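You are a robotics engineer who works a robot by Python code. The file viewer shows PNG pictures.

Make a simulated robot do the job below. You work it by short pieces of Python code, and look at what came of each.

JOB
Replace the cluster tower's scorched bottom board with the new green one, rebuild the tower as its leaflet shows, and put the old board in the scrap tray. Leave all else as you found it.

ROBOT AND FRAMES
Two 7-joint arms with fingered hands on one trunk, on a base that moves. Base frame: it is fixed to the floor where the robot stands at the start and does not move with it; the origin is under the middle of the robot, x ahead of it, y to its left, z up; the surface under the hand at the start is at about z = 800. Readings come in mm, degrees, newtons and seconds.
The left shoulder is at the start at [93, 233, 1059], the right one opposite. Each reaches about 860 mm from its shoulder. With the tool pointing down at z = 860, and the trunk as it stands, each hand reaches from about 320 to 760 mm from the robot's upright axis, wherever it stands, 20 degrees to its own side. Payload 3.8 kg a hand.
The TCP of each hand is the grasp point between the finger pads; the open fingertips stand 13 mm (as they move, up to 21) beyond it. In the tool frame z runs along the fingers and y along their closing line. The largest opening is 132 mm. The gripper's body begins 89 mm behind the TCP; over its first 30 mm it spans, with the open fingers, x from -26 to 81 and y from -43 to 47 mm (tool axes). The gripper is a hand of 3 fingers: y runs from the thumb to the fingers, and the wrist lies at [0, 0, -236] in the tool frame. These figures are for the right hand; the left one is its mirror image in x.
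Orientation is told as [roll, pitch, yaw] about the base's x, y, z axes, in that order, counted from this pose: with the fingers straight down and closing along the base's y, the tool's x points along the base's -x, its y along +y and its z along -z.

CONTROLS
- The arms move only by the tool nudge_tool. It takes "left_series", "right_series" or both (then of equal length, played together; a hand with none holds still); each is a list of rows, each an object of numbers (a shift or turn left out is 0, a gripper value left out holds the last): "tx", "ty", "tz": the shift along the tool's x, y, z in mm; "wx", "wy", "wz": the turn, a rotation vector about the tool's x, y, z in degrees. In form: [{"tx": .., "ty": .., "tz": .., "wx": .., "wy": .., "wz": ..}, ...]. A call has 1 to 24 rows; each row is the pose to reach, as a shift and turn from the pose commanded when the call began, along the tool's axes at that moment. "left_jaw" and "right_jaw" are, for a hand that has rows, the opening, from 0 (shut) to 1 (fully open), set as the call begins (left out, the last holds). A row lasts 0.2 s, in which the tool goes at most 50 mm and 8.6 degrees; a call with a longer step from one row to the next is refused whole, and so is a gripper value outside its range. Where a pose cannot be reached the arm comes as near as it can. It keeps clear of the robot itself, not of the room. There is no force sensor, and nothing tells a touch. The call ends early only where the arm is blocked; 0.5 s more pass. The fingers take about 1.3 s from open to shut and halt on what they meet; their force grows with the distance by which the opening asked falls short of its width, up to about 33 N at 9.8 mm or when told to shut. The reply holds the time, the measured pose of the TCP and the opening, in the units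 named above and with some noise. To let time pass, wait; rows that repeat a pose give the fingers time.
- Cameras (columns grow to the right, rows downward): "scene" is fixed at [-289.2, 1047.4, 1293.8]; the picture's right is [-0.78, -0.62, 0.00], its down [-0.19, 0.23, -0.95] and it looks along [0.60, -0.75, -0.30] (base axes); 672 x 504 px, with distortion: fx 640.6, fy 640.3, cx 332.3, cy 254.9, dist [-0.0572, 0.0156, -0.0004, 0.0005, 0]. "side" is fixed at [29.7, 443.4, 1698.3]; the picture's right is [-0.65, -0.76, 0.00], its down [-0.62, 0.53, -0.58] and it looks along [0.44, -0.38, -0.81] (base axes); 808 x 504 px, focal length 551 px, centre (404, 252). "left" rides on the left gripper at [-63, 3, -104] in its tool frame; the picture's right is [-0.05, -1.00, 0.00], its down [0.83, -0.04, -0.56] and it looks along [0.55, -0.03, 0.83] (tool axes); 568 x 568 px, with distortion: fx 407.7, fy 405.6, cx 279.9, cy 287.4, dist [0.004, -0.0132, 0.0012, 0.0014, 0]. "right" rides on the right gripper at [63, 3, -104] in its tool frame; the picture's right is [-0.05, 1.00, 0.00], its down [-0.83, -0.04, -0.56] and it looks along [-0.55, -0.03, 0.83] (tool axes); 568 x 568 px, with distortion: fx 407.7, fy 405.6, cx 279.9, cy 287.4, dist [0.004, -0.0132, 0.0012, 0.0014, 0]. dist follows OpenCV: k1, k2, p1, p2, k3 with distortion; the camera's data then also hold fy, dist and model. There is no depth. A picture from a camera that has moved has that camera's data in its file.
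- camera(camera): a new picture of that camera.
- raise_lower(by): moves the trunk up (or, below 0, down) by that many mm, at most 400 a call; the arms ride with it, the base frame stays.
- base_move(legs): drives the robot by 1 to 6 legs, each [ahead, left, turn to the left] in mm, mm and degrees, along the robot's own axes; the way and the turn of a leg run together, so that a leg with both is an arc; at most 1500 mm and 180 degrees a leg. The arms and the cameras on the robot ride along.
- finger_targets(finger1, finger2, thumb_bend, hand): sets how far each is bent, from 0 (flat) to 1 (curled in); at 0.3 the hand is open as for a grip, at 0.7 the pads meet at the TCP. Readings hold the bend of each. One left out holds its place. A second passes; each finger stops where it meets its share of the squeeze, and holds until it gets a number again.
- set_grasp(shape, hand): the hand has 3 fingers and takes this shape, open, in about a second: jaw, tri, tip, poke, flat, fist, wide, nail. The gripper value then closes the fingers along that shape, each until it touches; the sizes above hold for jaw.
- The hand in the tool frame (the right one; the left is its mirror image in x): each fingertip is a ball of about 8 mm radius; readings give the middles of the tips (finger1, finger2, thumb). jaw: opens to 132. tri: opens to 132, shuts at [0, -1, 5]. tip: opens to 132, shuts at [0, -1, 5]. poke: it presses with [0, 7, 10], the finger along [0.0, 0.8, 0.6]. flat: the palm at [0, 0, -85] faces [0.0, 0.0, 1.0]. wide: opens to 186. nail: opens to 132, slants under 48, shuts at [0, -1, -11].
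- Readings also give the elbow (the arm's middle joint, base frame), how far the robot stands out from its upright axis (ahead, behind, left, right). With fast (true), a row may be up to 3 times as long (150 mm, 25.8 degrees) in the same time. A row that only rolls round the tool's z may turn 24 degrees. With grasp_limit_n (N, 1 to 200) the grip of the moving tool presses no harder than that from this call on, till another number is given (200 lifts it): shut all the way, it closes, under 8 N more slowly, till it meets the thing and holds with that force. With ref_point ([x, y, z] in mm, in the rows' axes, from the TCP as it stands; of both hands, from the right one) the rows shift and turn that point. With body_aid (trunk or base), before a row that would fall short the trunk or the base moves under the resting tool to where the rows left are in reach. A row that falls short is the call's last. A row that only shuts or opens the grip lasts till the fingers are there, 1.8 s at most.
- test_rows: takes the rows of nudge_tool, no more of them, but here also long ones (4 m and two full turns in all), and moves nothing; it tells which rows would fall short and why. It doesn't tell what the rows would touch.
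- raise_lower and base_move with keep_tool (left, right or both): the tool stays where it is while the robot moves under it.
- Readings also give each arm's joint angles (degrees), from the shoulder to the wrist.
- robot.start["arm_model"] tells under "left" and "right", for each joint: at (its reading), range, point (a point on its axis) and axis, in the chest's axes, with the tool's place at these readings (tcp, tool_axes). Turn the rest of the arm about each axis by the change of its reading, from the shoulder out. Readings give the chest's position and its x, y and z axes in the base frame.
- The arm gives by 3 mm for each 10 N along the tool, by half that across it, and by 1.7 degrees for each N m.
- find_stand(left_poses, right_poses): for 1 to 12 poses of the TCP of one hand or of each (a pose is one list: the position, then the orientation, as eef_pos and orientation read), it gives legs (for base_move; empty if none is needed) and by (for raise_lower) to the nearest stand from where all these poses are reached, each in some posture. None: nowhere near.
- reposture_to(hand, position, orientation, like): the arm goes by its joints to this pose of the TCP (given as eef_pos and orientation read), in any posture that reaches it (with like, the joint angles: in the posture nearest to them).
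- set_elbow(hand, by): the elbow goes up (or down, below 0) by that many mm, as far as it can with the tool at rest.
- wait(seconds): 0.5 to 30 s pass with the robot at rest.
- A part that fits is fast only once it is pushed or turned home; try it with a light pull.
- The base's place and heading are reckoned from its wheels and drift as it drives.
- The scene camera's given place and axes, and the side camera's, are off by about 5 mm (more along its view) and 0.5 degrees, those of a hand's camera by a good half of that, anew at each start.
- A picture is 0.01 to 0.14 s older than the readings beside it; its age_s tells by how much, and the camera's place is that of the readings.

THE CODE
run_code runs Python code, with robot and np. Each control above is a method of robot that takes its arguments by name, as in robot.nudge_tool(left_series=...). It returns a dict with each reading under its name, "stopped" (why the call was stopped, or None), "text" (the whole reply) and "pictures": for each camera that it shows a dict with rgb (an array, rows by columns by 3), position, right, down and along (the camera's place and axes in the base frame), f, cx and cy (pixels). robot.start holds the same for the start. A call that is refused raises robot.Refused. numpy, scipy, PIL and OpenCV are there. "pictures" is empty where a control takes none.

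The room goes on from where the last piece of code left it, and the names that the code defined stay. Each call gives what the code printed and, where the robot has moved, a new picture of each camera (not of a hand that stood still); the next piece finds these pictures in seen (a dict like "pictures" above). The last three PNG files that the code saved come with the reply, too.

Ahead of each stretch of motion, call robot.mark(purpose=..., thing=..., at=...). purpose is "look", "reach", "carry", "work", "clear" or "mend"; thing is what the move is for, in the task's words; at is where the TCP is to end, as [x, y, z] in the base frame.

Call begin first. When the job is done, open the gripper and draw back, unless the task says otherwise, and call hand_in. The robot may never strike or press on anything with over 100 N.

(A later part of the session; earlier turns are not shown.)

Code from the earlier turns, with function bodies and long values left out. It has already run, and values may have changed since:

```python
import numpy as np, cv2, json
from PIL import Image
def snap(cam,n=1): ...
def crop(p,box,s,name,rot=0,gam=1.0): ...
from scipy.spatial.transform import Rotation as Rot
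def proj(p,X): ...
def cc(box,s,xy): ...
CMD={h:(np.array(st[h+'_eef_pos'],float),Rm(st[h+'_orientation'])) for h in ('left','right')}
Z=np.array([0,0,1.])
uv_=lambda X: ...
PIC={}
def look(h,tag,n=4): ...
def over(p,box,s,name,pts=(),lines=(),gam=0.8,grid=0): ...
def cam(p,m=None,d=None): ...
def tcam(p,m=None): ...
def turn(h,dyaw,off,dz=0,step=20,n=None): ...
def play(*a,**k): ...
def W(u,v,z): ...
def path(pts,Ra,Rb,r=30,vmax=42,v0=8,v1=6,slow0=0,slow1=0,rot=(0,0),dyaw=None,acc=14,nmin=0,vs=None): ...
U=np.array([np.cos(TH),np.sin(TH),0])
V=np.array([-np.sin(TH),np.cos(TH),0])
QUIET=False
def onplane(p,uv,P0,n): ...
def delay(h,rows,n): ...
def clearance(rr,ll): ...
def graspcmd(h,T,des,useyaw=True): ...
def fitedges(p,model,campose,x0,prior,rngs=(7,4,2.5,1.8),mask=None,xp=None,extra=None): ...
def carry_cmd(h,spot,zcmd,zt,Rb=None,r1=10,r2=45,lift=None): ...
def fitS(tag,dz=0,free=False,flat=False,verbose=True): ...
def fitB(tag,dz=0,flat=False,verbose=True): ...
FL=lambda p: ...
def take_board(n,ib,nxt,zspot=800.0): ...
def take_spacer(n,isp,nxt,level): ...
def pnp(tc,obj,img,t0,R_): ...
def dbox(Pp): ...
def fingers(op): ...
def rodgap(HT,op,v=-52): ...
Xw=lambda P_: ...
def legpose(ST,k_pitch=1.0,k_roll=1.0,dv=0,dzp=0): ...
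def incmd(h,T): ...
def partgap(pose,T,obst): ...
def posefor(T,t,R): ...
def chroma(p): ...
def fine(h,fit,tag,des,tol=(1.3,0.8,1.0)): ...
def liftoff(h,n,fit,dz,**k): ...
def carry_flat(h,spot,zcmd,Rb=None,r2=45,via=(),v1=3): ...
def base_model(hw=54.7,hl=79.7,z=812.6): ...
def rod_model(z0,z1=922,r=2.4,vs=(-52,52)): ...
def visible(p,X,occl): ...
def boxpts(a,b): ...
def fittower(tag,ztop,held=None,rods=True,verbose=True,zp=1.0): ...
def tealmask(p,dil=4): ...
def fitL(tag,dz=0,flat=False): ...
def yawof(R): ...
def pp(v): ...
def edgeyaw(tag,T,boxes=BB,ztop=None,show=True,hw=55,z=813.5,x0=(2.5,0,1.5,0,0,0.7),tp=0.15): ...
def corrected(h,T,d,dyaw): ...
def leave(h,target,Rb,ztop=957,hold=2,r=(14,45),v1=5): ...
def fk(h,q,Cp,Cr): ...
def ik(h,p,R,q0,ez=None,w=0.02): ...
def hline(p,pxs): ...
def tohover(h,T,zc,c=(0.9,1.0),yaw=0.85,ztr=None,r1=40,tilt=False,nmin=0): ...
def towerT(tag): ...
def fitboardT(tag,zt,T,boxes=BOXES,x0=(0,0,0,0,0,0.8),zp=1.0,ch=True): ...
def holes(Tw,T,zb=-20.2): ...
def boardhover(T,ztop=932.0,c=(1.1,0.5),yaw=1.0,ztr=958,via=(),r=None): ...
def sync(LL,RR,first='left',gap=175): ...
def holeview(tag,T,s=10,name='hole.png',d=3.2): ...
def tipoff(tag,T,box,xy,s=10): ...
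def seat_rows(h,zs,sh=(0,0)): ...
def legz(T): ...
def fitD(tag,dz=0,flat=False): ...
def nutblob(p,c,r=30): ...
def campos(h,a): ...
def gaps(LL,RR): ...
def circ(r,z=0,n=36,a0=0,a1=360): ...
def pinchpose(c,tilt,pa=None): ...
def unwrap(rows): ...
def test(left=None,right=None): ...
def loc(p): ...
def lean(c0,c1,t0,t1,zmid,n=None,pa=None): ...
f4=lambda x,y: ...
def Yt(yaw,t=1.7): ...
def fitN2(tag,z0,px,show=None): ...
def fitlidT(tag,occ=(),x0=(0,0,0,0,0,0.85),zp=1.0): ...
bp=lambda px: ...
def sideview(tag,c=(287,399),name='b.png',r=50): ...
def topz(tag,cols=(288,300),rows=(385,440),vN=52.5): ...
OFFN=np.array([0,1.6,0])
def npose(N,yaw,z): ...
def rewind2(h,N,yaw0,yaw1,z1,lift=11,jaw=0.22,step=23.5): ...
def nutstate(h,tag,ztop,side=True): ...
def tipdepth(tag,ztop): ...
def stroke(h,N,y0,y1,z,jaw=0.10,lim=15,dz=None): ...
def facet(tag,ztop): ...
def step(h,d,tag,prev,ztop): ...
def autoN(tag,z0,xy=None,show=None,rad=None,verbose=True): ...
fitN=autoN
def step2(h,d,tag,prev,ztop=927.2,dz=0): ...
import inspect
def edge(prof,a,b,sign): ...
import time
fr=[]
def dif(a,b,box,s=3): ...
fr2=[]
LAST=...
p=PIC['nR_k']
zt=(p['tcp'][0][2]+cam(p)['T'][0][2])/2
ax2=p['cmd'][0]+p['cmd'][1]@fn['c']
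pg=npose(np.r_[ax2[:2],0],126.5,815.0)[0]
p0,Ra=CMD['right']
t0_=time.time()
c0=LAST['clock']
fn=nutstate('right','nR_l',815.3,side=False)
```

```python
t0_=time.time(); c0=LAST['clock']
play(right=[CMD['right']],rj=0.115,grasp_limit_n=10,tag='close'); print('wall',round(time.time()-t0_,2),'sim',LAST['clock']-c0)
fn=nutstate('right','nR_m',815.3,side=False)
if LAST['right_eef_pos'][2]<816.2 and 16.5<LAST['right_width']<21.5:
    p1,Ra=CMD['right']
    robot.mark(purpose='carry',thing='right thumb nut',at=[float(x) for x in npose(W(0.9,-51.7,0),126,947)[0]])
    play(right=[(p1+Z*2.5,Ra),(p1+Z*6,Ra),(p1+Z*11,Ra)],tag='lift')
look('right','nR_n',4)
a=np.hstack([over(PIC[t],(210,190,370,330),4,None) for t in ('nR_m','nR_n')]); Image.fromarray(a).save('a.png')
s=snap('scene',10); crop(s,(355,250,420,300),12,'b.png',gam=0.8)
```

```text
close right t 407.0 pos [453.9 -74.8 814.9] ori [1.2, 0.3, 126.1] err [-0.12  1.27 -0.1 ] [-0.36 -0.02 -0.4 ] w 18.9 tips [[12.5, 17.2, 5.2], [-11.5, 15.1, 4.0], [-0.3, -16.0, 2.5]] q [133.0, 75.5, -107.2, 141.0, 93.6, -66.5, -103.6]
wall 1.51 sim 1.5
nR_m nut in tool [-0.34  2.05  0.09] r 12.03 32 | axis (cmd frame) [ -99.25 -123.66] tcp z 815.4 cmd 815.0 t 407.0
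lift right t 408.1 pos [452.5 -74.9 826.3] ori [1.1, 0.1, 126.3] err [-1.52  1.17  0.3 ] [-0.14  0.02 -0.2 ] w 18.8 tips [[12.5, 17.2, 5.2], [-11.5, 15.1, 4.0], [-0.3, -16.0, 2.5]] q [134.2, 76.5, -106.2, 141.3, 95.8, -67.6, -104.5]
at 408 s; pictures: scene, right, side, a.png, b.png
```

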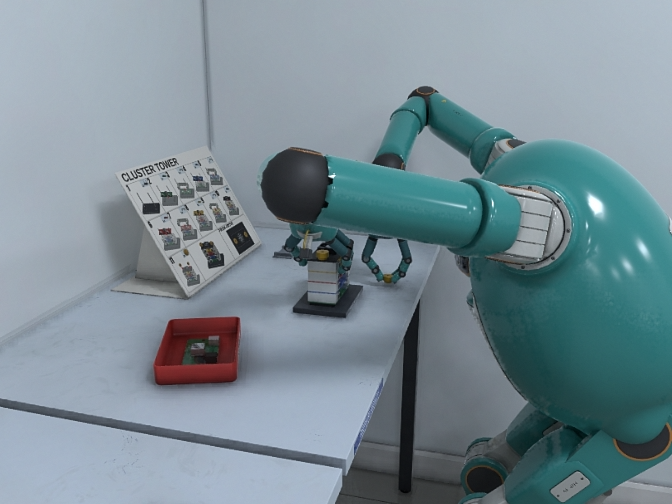

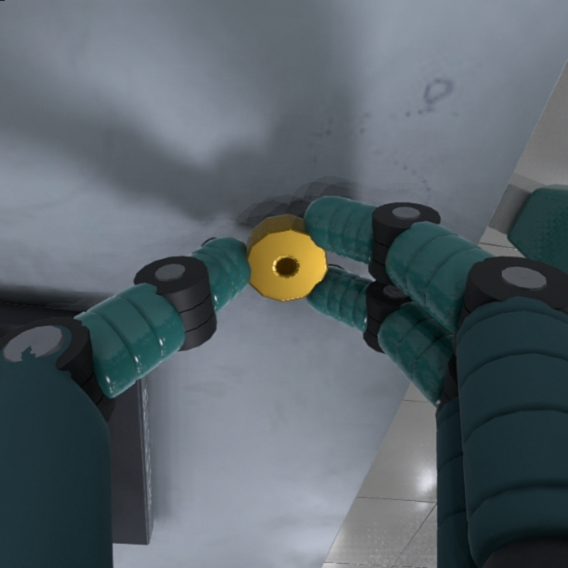

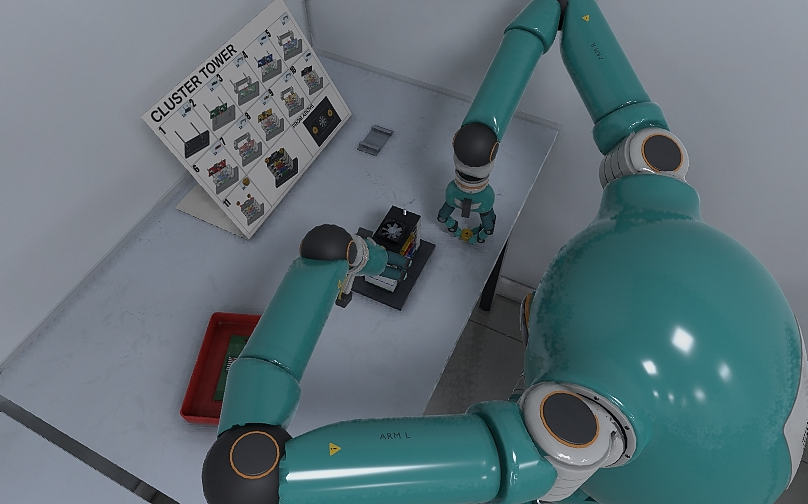

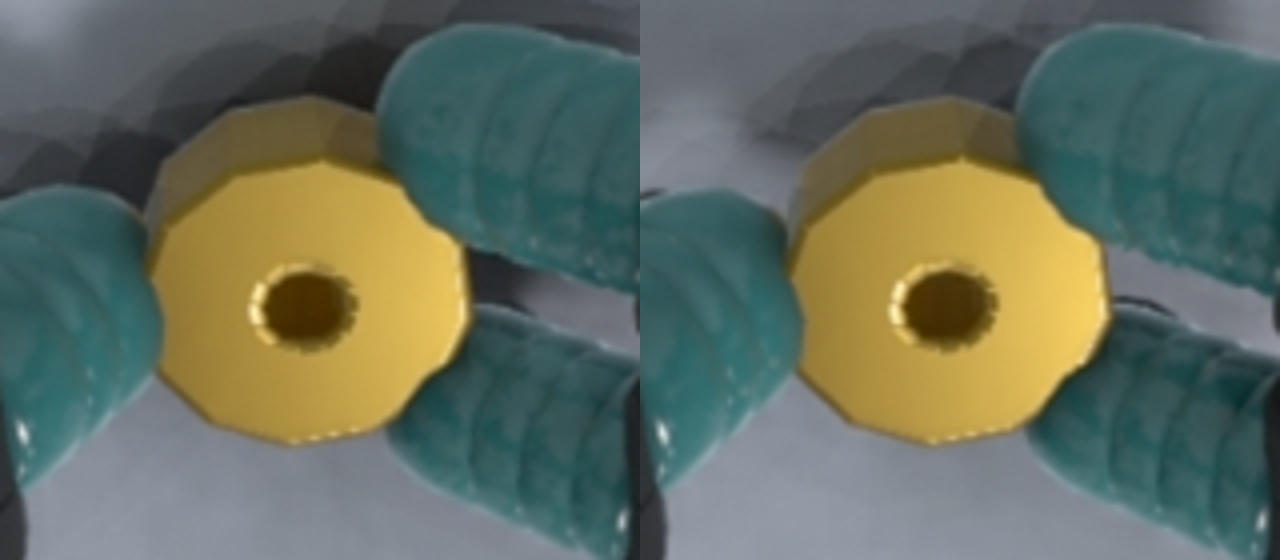

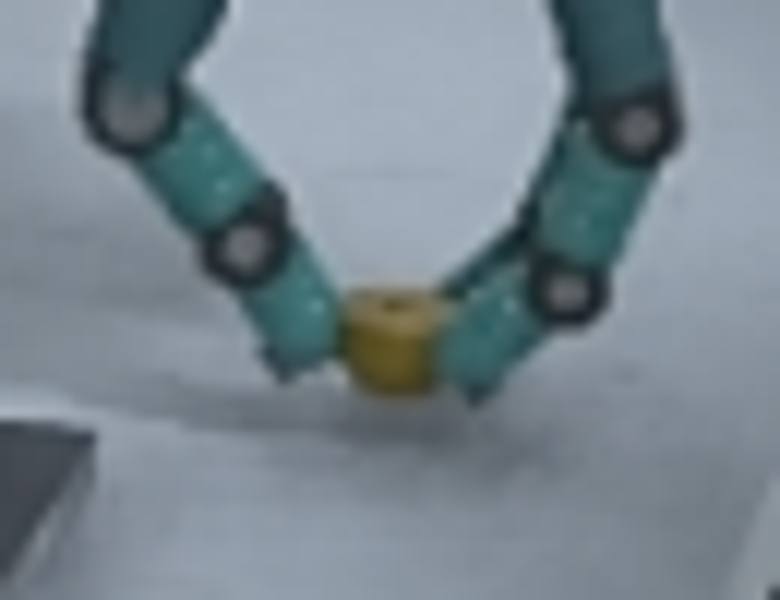

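```python
p0,Ra=CMD['right']
NR_=W(0.9,-51.7,0)
Rh=Yt(178,1.0); cN=np.array([-0.3,2.0,0.3])
ph=np.r_[(NR_-Rh@(cN+np.array([0,0,16.])))[:2],947.5]
RR=path([p0,np.r_[W(-85,-117,0)[:2],890],np.r_[W(-30,-76,0)[:2],962],np.r_[ph[:2],962],ph],Ra,Rh,r=[40,30,9],vmax=30,v0=10,v1=5,rot=(0,12),acc=8)
print(len(RR)); print(gaps([CMD['left']],RR))
for a in RR: print(uv_(a[0]).round(0),round(yawof(a[1])))
print(test(right=RR))
```

```text
10
[123. 117. 111. 104.  99.  89.  77.  64.  54.  51.]
[ -95. -122.  838.] 130
[ -91. -120.  857.] 135
[ -84. -115.  882.] 141
[ -72. -107.  905.] 148
[-57. -96. 926.] 156
[-42. -85. 946.] 163
[-24. -71. 960.] 170
[ -7. -57. 962.] 175
[  2. -50. 956.] 178
[  2. -50. 948.] 178
every row is in reach
right fingertips at the last pose, as now bent (base frame): [[527.0, 16.0, 942.0], [503.0, 17.0, 943.0], [516.0, 48.0, 944.0]]
at 408 s; pictures: scene, side
```

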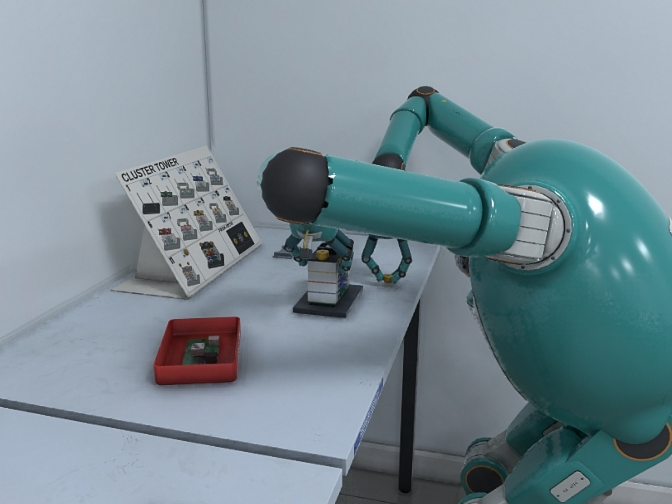

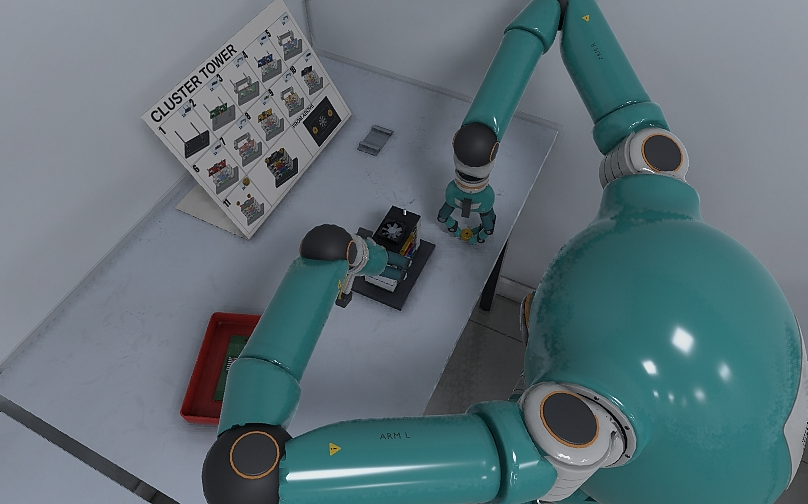

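```python
robot.mark(purpose='carry',thing='right thumb nut',at=[float(x) for x in ph])
t0_=time.time(); c0=LAST['clock']
play(right=RR,left=[CMD['left']]*len(RR),lj=0.62,tag='carry'); print('wall',round(time.time()-t0_,2),'sim',LAST['clock']-c0)
look('right','nR_hv',6); look('left','nR_hvs',8)
crop(PIC['nR_hv'],(170,130,400,360),4,'a.png',gam=0.7)
crop(PIC['nR_hvs'],(220,350,320,450),8,'b.png',gam=0.7)
```

```text
carry right t 410.5 pos [516.6  32.9 947.2] ori [1.1, 0.1, 177.8] err [ 1.24  1.51 -0.3 ] [-0.1 -0.1 -0.2] w 18.8 tips [[12.5, 17.2, 5.2], [-11.5, 15.1, 4.0], [-0.3, -16.0, 2.5]] q [141.2, 62.7, -93.1, 112.3, 114.7, -82.9, -168.6]
carry left t 410.5 pos [472.8 123.5 904. ] ori [0.2, 35.1, 114.7] err [-0.8  -0.16  1.  ] [-0.16  0.11  0.05] w 79.8 tips [[-12.8, 49.5, 4.6], [11.8, 47.4, 6.4], [-0.1, -49.2, 3.8]] q [123.6, 68.1, -86.9, 120.4, -70.3, 45.8, 74.5]
wall 3.4 sim 2.3999999999999773
at 410 s; pictures: scene, right, left, side, a.png, b.png
```

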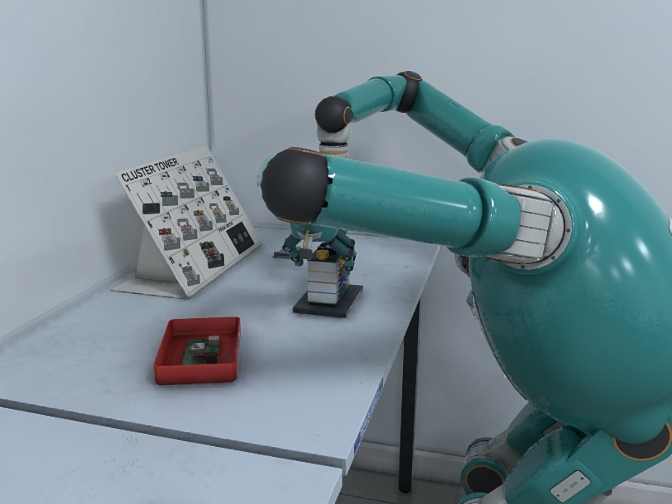

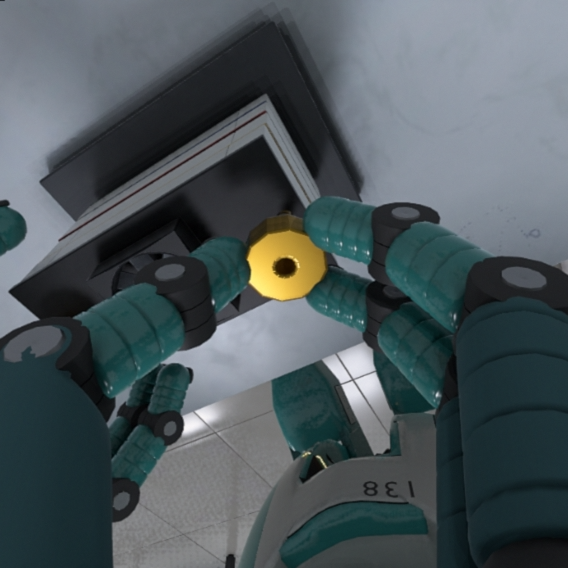

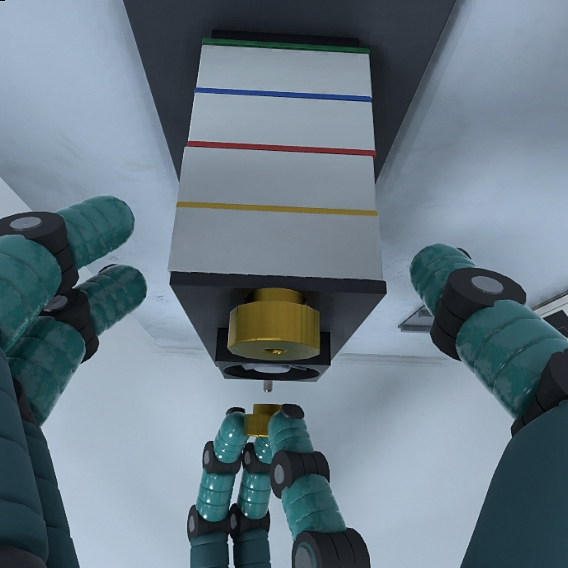

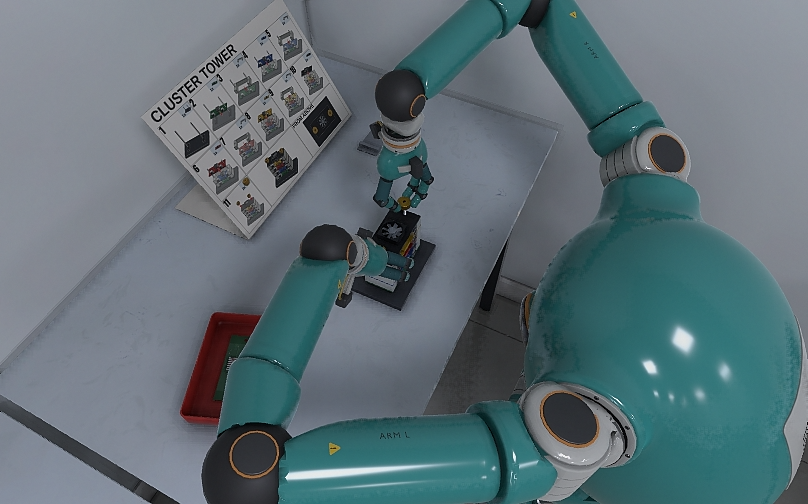

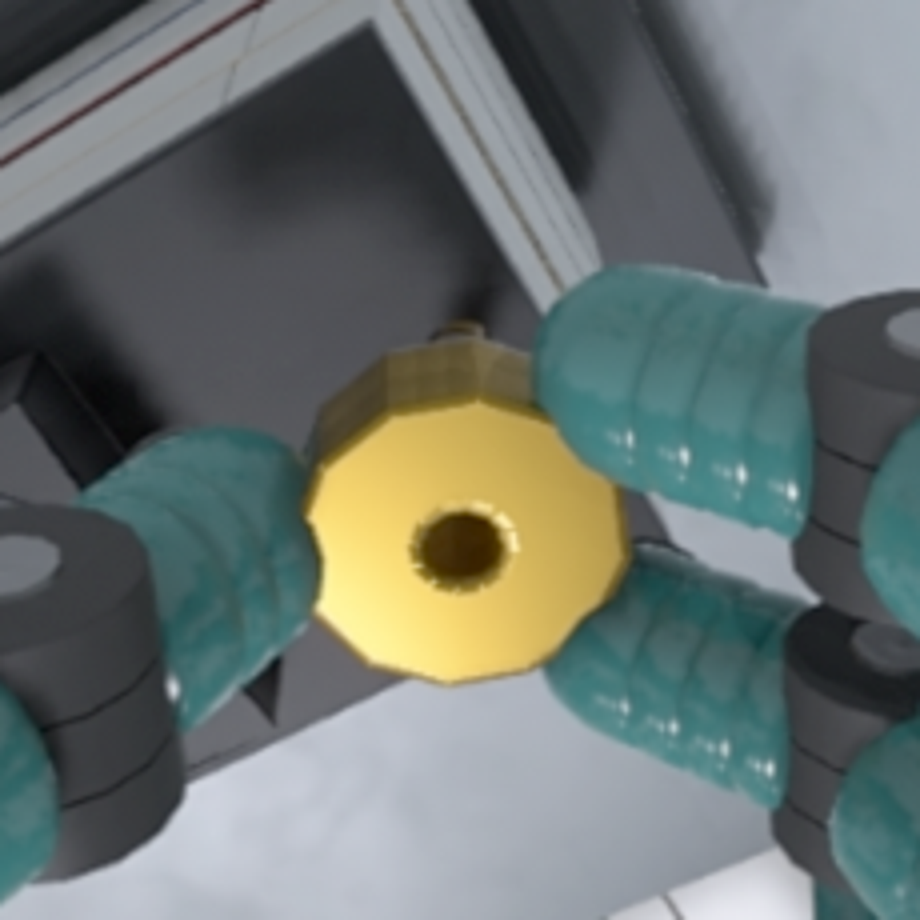

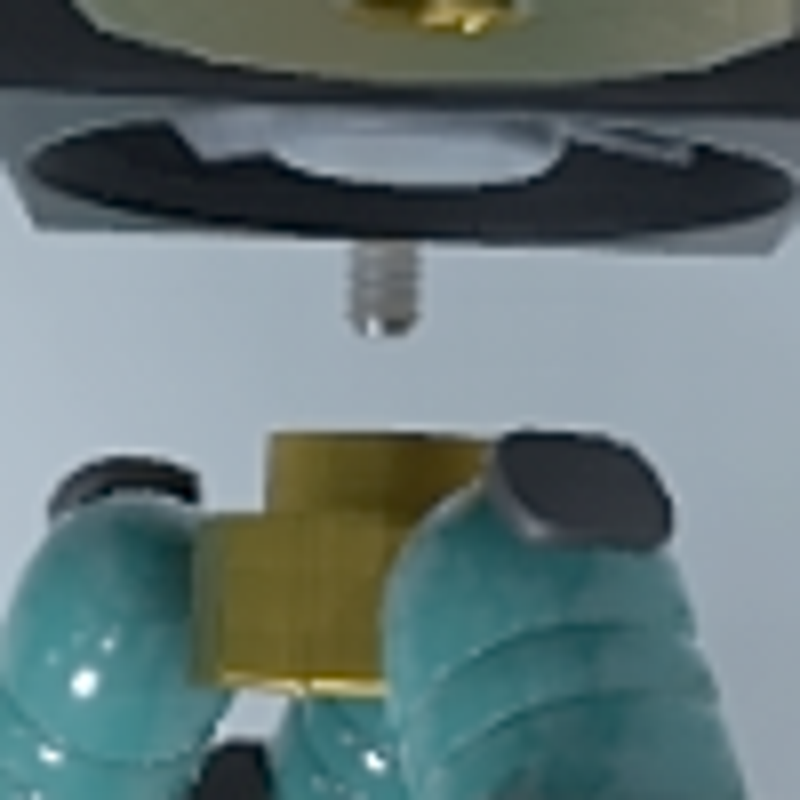

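```python
p=PIC['nR_hv']; tc=tcam(p)
occ=[np.array([[215,235],[250,235],[330,195],[440,200],[568,260],[568,568],[0,568],[0,310],[130,255]],float),np.array([[245,212],[330,212],[330,305],[245,305]],float)]
i_=fitlidT('nR_hv',occ=occ)
t0,Rp=towerT('nR_hv'); x=i_['x']
print([k for k in i_.keys()])
fn=fitN('nR_hv',0.2,xy=np.array([-0.3,2.0]),verbose=True)
# rod in tool frame by the lid fit
def lidpt(P_):
    R_=Rot.from_rotvec(x[3:],degrees=True).as_matrix(); return t0+Rp@(R_@(np.array(P_,float)-[0,0,925.])+x[:3])
rod=lidpt([0,-52,925.4]); foot=lidpt([0,-52,911.5]); print('rod tip in tool',rod,'foot',foot,'foot px',proj(tc,foot))
down=p['tcp'][1].T@np.array([0,0,-1.]); mouth=fn['c']+16*down; print('mouth',mouth)
d=rod-mouth; d-=down*(d@down); db=p['tcp'][1]@d; print('shift needed (u,v)',db@U,db@V)
f=cc((170,130,400,360),4,(460,335)); print('foot seen px',f, 'on plane',onplane(tc,f,foot,down))
over(p,(200,110,360,310),5,'a.png',pts=[proj(tc,foot),proj(tc,rod),proj(tc,mouth),proj(tc,fn['c'])],lines=[proj(tc,np.array([lidpt(q) for q in ((29,-60,911.4),(29,60,911.4),(-29,60,911.4),(-29,-60,911.4))]))],gam=0.6);
```

```text
nR_hv lid x [ 1.19  0.39  0.58  0.02 -0.    1.02] 96 96 0.07 sd [0.07 0.06 0.3  0.15 0.15 0.05]
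['n', 'inl', 'med', 'pts', 'res', 'sd', 'T', 'proj', 'M', 'x']
nR_hv nut top in tool [-0.09  1.81  0.2 ] r 11.75 46 36 0.44
rod tip in tool [-0.01  2.25 20.71] foot [-0.04  1.97 34.61] foot px [284.27 218.79]
mouth [-0.11  1.5  16.2 ]
shift needed (u,v) -0.26762733662318855 -0.8007585491328212
foot seen px [284.62 213.38] on plane [ 2.08  2.2  34.62]
at 410 s; pictures: a.png
```

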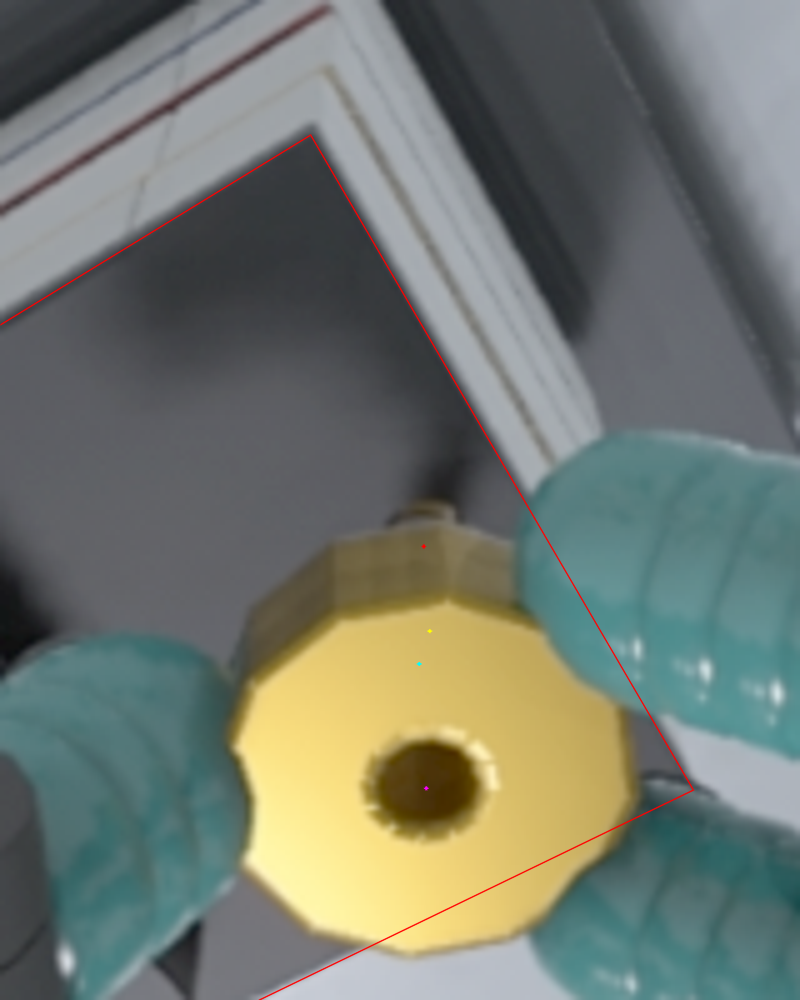

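```python
p0,Ra=CMD['right']; p1=p0-1.05*U-0.3*V
t0_=time.time(); c0=LAST['clock']
play(right=[(p1-Z*2,Ra),(p1-Z*5,Ra),(p1-Z*8.2,Ra),(p1-Z*11.5,Ra)],tag='lower'); print('wall',round(time.time()-t0_,2),'sim',LAST['clock']-c0)
look('right','nR_in',4); look('left','nR_ins',6)
crop(PIC['nR_in'],(170,130,400,360),4,'a.png',gam=0.7)
crop(PIC['nR_ins'],(220,350,320,450),8,'b.png',gam=0.7)
```

```text
lower right t 411.8 pos [514.9  31.8 935.2] ori [1.0, 0.2, 177.8] err [ 0.38  1.11 -0.8 ] [-0.01 -0.2  -0.2 ] w 17.5 tips [[11.8, 13.9, 3.5], [-12.8, 14.0, 4.0], [-0.4, -13.8, 2.8]] q [140.1, 62.7, -93.3, 113.2, 113.4, -81.8, -167.8]
wall 1.47 sim 1.3000000000000114
at 412 s; pictures: scene, right, side, a.png, b.png
```

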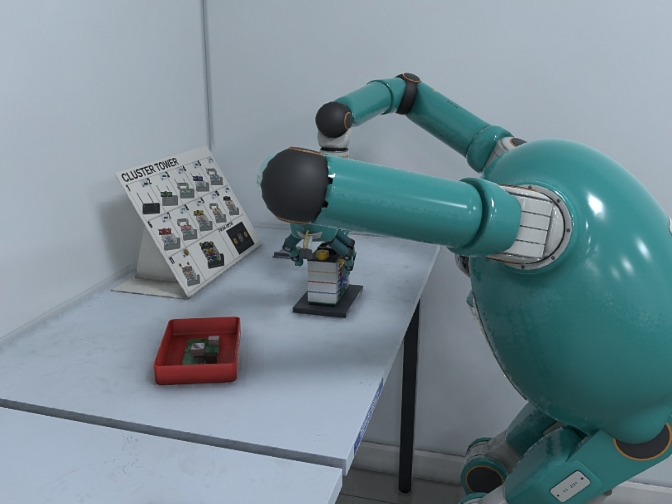

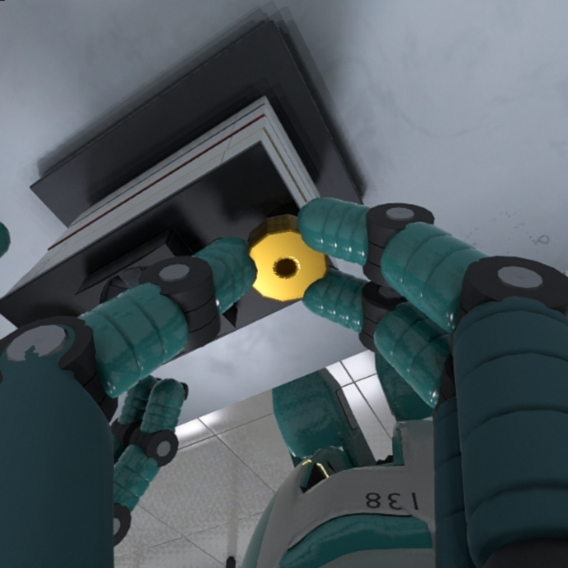

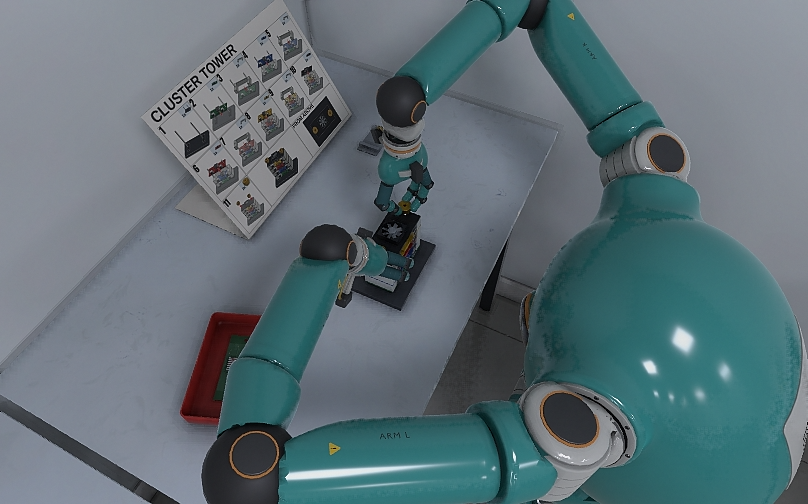

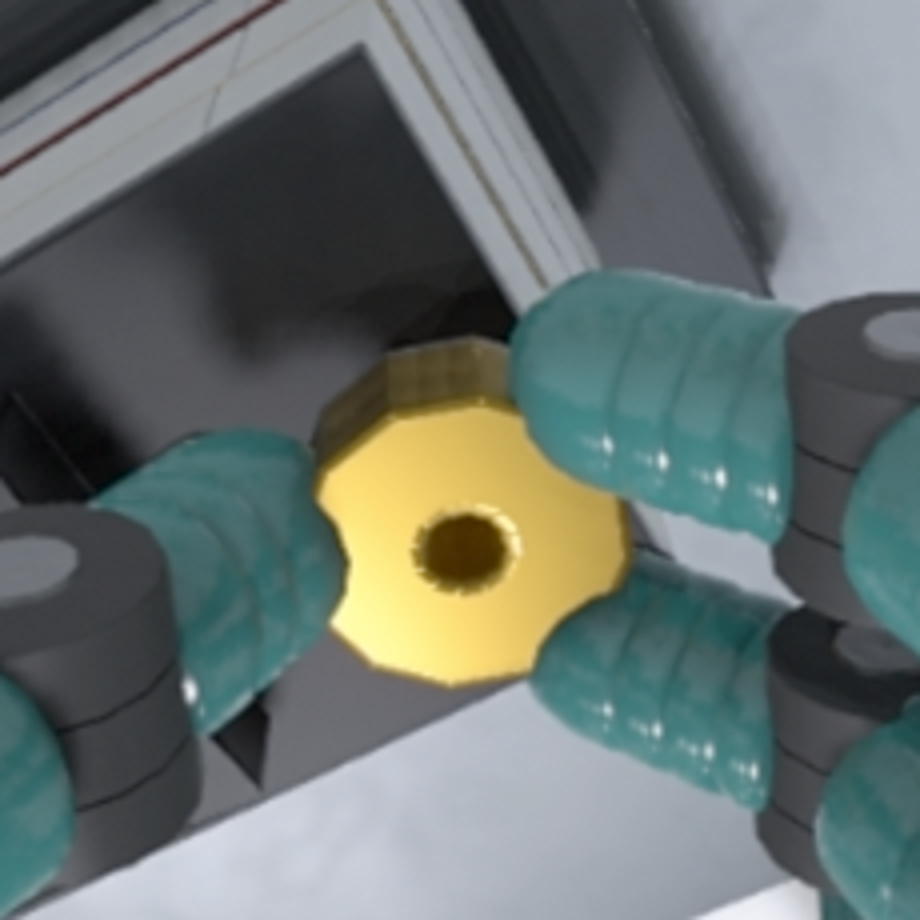

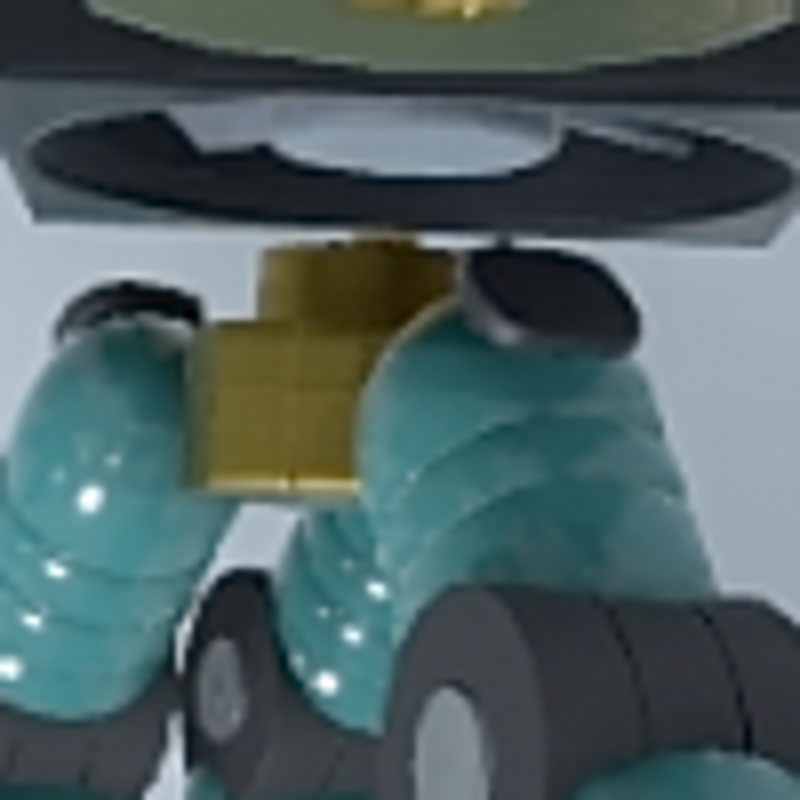

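```python
p0,Ra=CMD['right']; print(uv_(p0+Ra@np.array([-0.1,1.8,8])))
NR_=W(0.2,-51.9,0)
robot.mark(purpose='work',thing='right thumb nut',at=[float(x) for x in npose(NR_,-130,929.5)[0]])
t0_=time.time(); c0=LAST['clock']
play(right=[(npose(NR_,178,933.5)[0],Yt(178,0.6)),(npose(NR_,178,931.5)[0],Yt(178,0.3)),npose(NR_,178,930.2)],tag='seat'); print('wall',round(time.time()-t0_,2),'sim',LAST['clock']-c0)
fn=nutstate('right','nR_0',930.3)
crop(PIC['nR_0'],(170,130,400,360),4,'a.png',gam=0.7)
crop(PIC['nR_0s'],(220,350,320,450),8,'b.png',gam=0.7)
```

```text
[  0.18 -51.78 928.03]
seat right t 412.9 pos [515.6  31.4 931.6] ori [0.4, 0.1, 177.8] err [1.13 1.15 1.4 ] [-0.4  -0.09 -0.2 ] w 14.0 tips [[11.8, 13.9, 3.5], [-11.9, 15.2, 5.5], [-0.5, -15.3, 3.9]] q [139.3, 63.2, -93.3, 114.1, 112.6, -80.7, -167.6]
wall 2.85 sim 1.099999999999966
nR_0 nut in tool [-0.35  1.72  0.52] r 11.72 39 | axis (cmd frame) [ -0.17 -51.85] tcp z 930.8 cmd 930.2 t 412.9
at 413 s; pictures: scene, right, side, a.png, b.png
```

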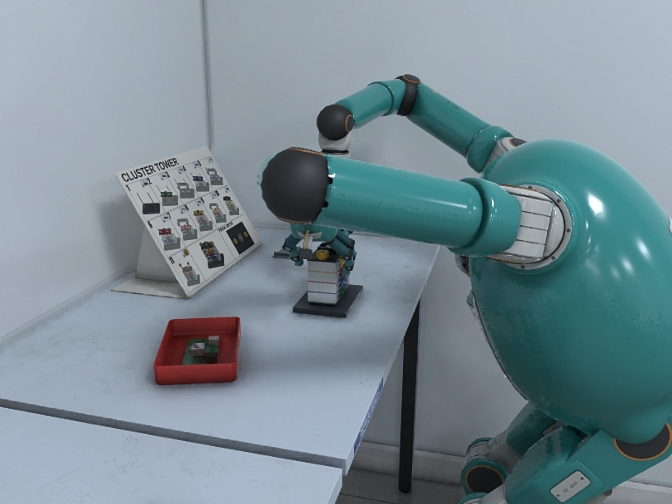

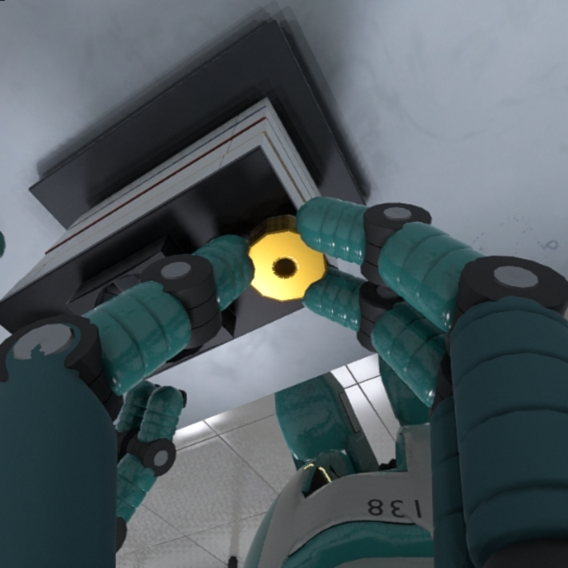

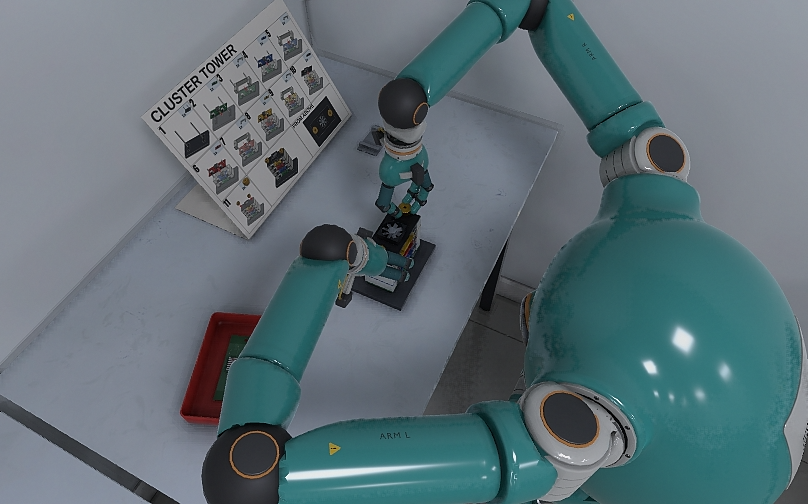

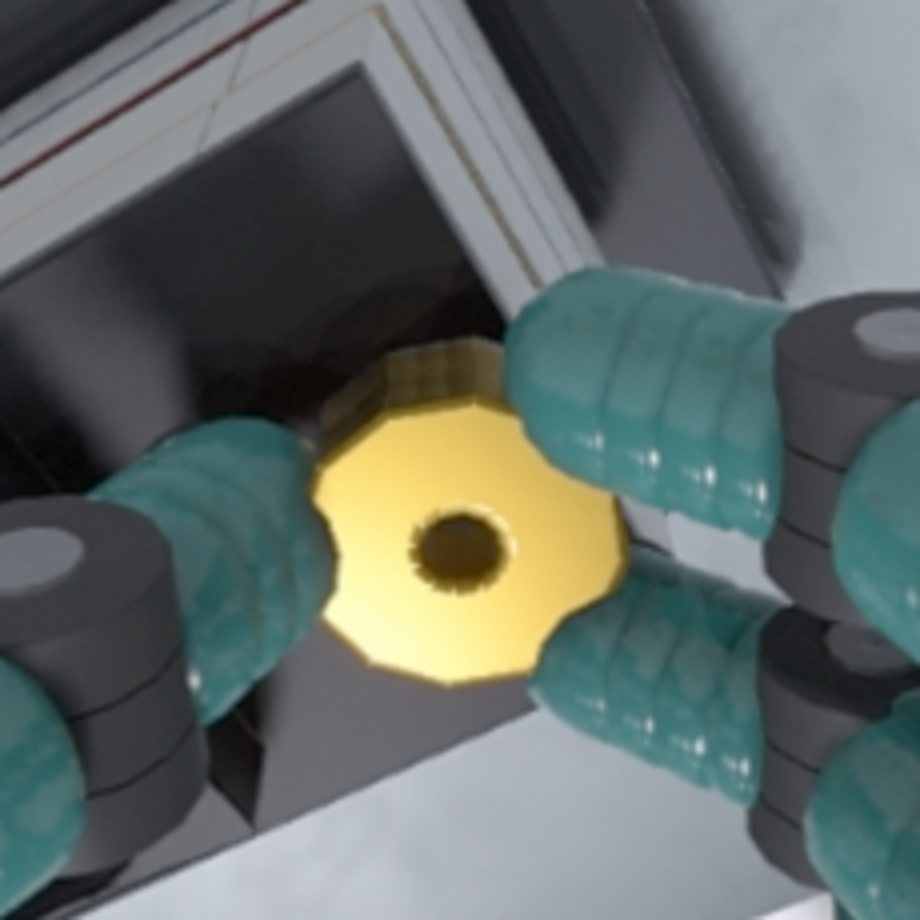

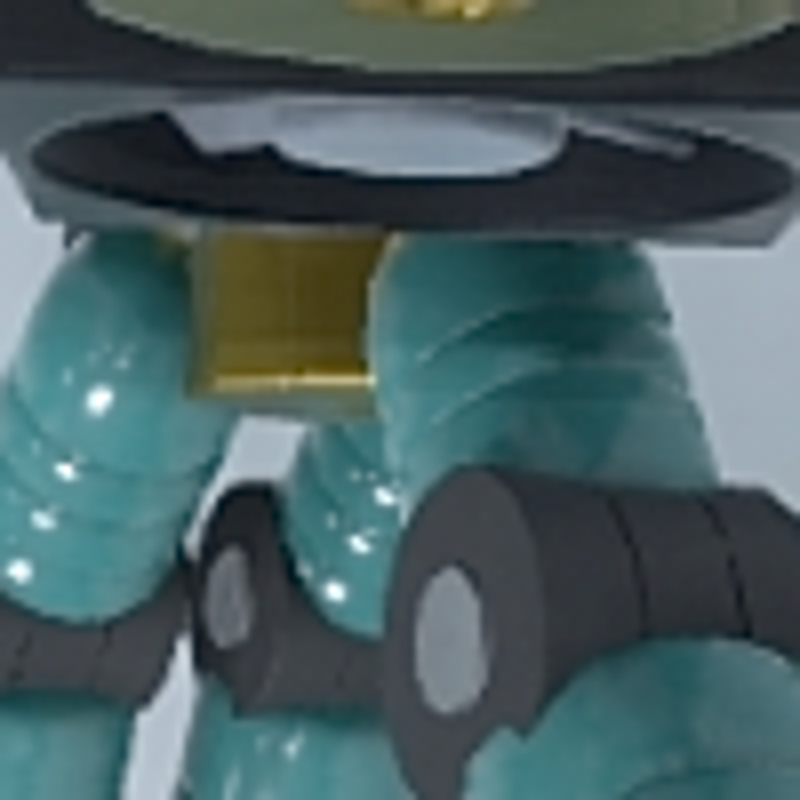

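```python
def timed(f,*a,**k):
    t0_=time.time(); c0=LAST['clock']; r=f(*a,**k); print('  wall',round(time.time()-t0_,1),'sim',round(LAST['clock']-c0,1)); return r
rows=turn('right',-308,OFFN[:2],dz=-0.9,step=20)
print(test(right=rows))
timed(play,right=rows,tag='stroke')
fn=nutstate('right','nR_1',929.5); print(tipdepth('nR_1',929.5))
crop(PIC['nR_1'],(170,130,400,360),4,'a.png',gam=0.7)
crop(PIC['nR_1s'],(220,350,320,450),8,'b.png',gam=0.7)
```

```text
every row is in reach
right fingertips at the last pose, as now bent (base frame): [[532.0, 31.0, 925.0], [517.0, 13.0, 924.0], [502.0, 40.0, 925.0]]
stroke right t 416.6 pos [512.5  31.3 929.6] ori [0.2, 0.2, -130.2] err [-0.69  1.62  0.3 ] [ 0.02 -0.28 -0.2 ] w 14.2 tips [[12.1, 15.8, 6.1], [-12.3, 17.1, 4.6], [1.5, -16.5, 4.6]] q [153.5, 61.4, -111.2, 114.6, 119.6, -70.1, 135.5]
  wall 11.0 sim 3.7
nR_1 nut in tool [-0.42  1.08 -0.33] r 12.39 48 | axis (cmd frame) [ -0.41 -51.62] tcp z 929.2 cmd 929.3 t 416.6
4.34
at 417 s; pictures: scene, right, side, a.png, b.png
```

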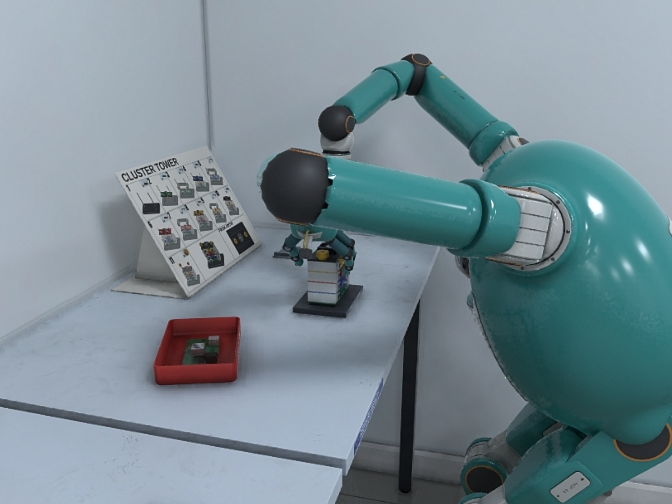

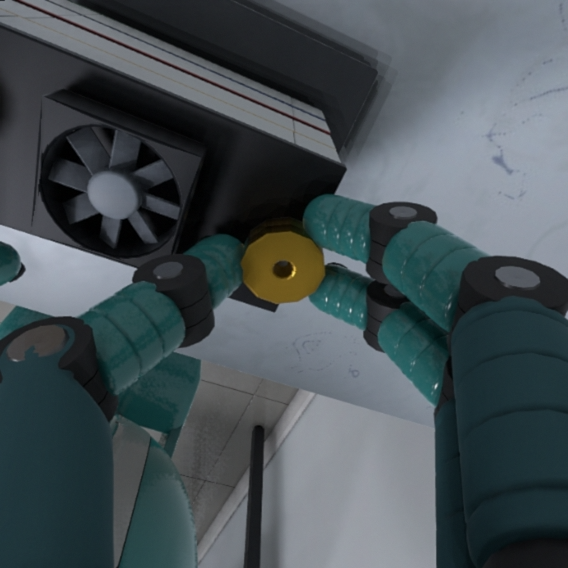

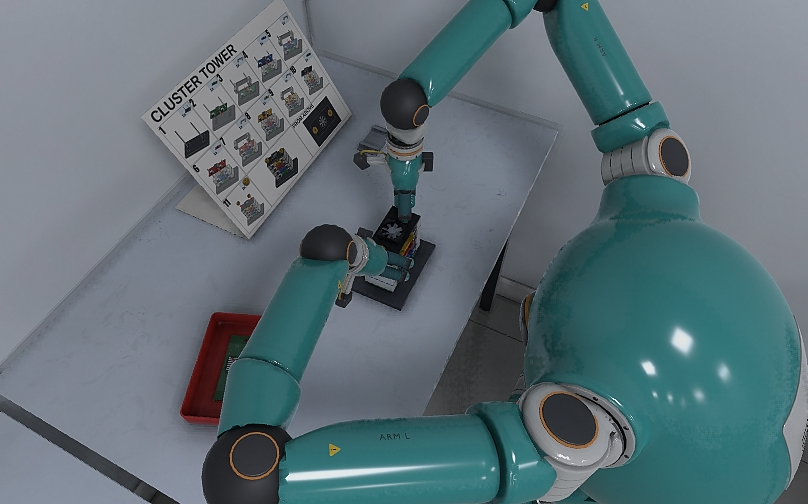

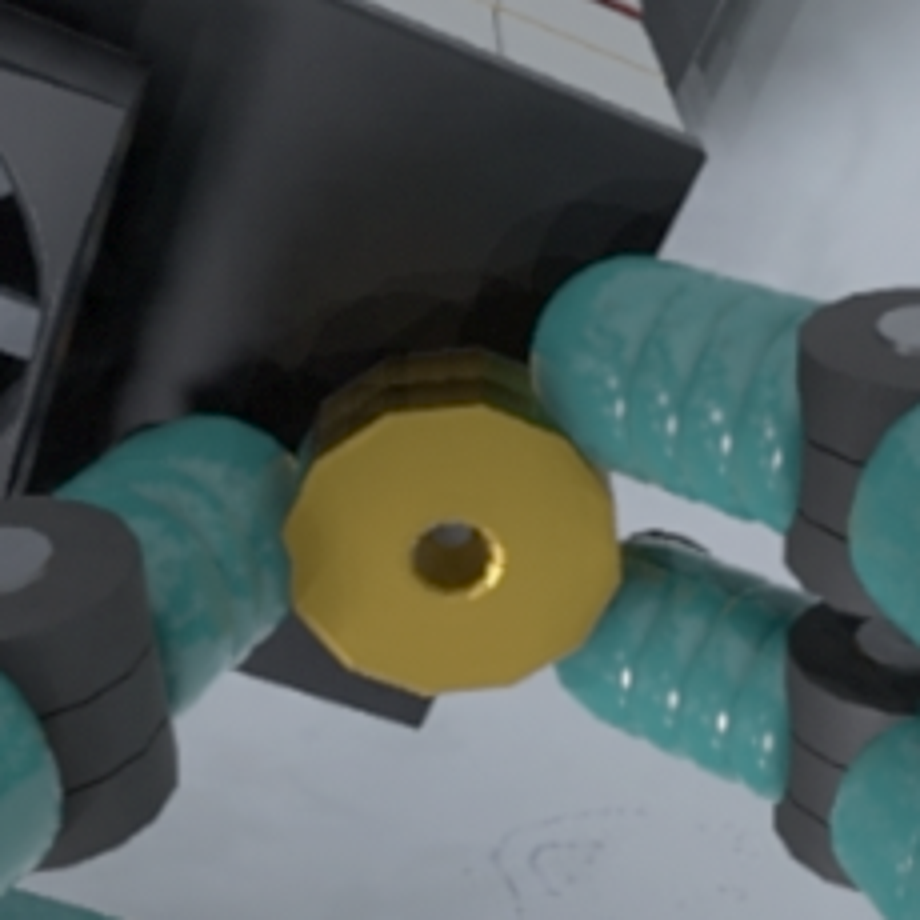

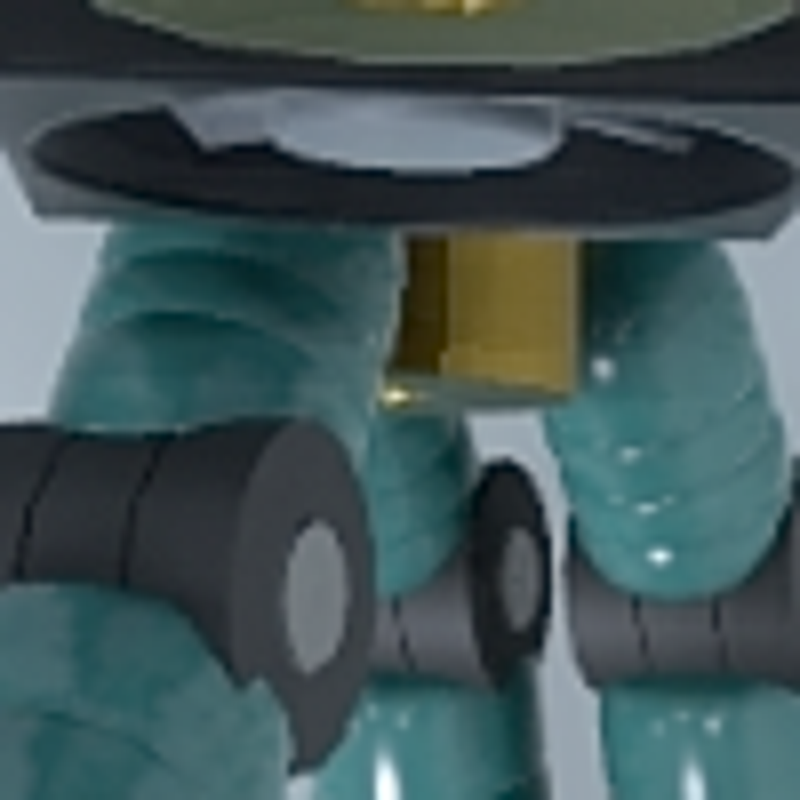

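```python
NR_=W(0.0,-51.8,0)
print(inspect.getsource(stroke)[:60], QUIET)
timed(rewind2,'right',NR_,-130,180,929.2) if False else None
rows=[npose(NR_,y,940) for y in np.linspace(-122,172,14)]
print(test(right=rows+[npose(NR_,180,929.2)]))
timed(rewind2,'right',NR_,-130,180,929.2)
fn=nutstate('right','nR_2o',929.7,side=False); print('open depth',tipdepth('nR_2o',929.7))
timed(stroke,'right',NR_,180,-130,929.2,jaw=0.11,lim=12)
fn=nutstate('right','nR_2',929.0); print(tipdepth('nR_2',929.0))
a=np.hstack([over(PIC[t],(210,190,370,330),4,None) for t in ('nR_2o','nR_2')]); Image.fromarray(a).save('a.png')
crop(PIC['nR_2s'],(220,350,320,450),8,'b.png',gam=0.7)
```

```text
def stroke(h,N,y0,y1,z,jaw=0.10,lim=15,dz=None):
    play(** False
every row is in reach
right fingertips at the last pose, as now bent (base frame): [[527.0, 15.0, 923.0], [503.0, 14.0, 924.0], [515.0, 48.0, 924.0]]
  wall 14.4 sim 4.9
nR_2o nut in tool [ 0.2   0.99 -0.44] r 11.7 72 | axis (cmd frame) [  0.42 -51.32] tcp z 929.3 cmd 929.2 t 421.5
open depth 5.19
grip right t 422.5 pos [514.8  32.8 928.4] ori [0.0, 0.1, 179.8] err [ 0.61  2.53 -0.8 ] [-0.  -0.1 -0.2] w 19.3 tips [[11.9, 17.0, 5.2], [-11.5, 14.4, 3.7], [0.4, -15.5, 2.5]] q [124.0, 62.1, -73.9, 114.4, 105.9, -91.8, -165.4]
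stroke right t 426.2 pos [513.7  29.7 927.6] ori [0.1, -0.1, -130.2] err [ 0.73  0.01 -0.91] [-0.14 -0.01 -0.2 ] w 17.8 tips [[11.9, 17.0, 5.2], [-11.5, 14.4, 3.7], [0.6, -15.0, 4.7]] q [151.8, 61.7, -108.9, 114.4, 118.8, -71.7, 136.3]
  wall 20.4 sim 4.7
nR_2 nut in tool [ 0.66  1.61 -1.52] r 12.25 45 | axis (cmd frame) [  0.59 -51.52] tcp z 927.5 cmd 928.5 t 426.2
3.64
at 426 s; pictures: scene, right, side, a.png, b.png
```

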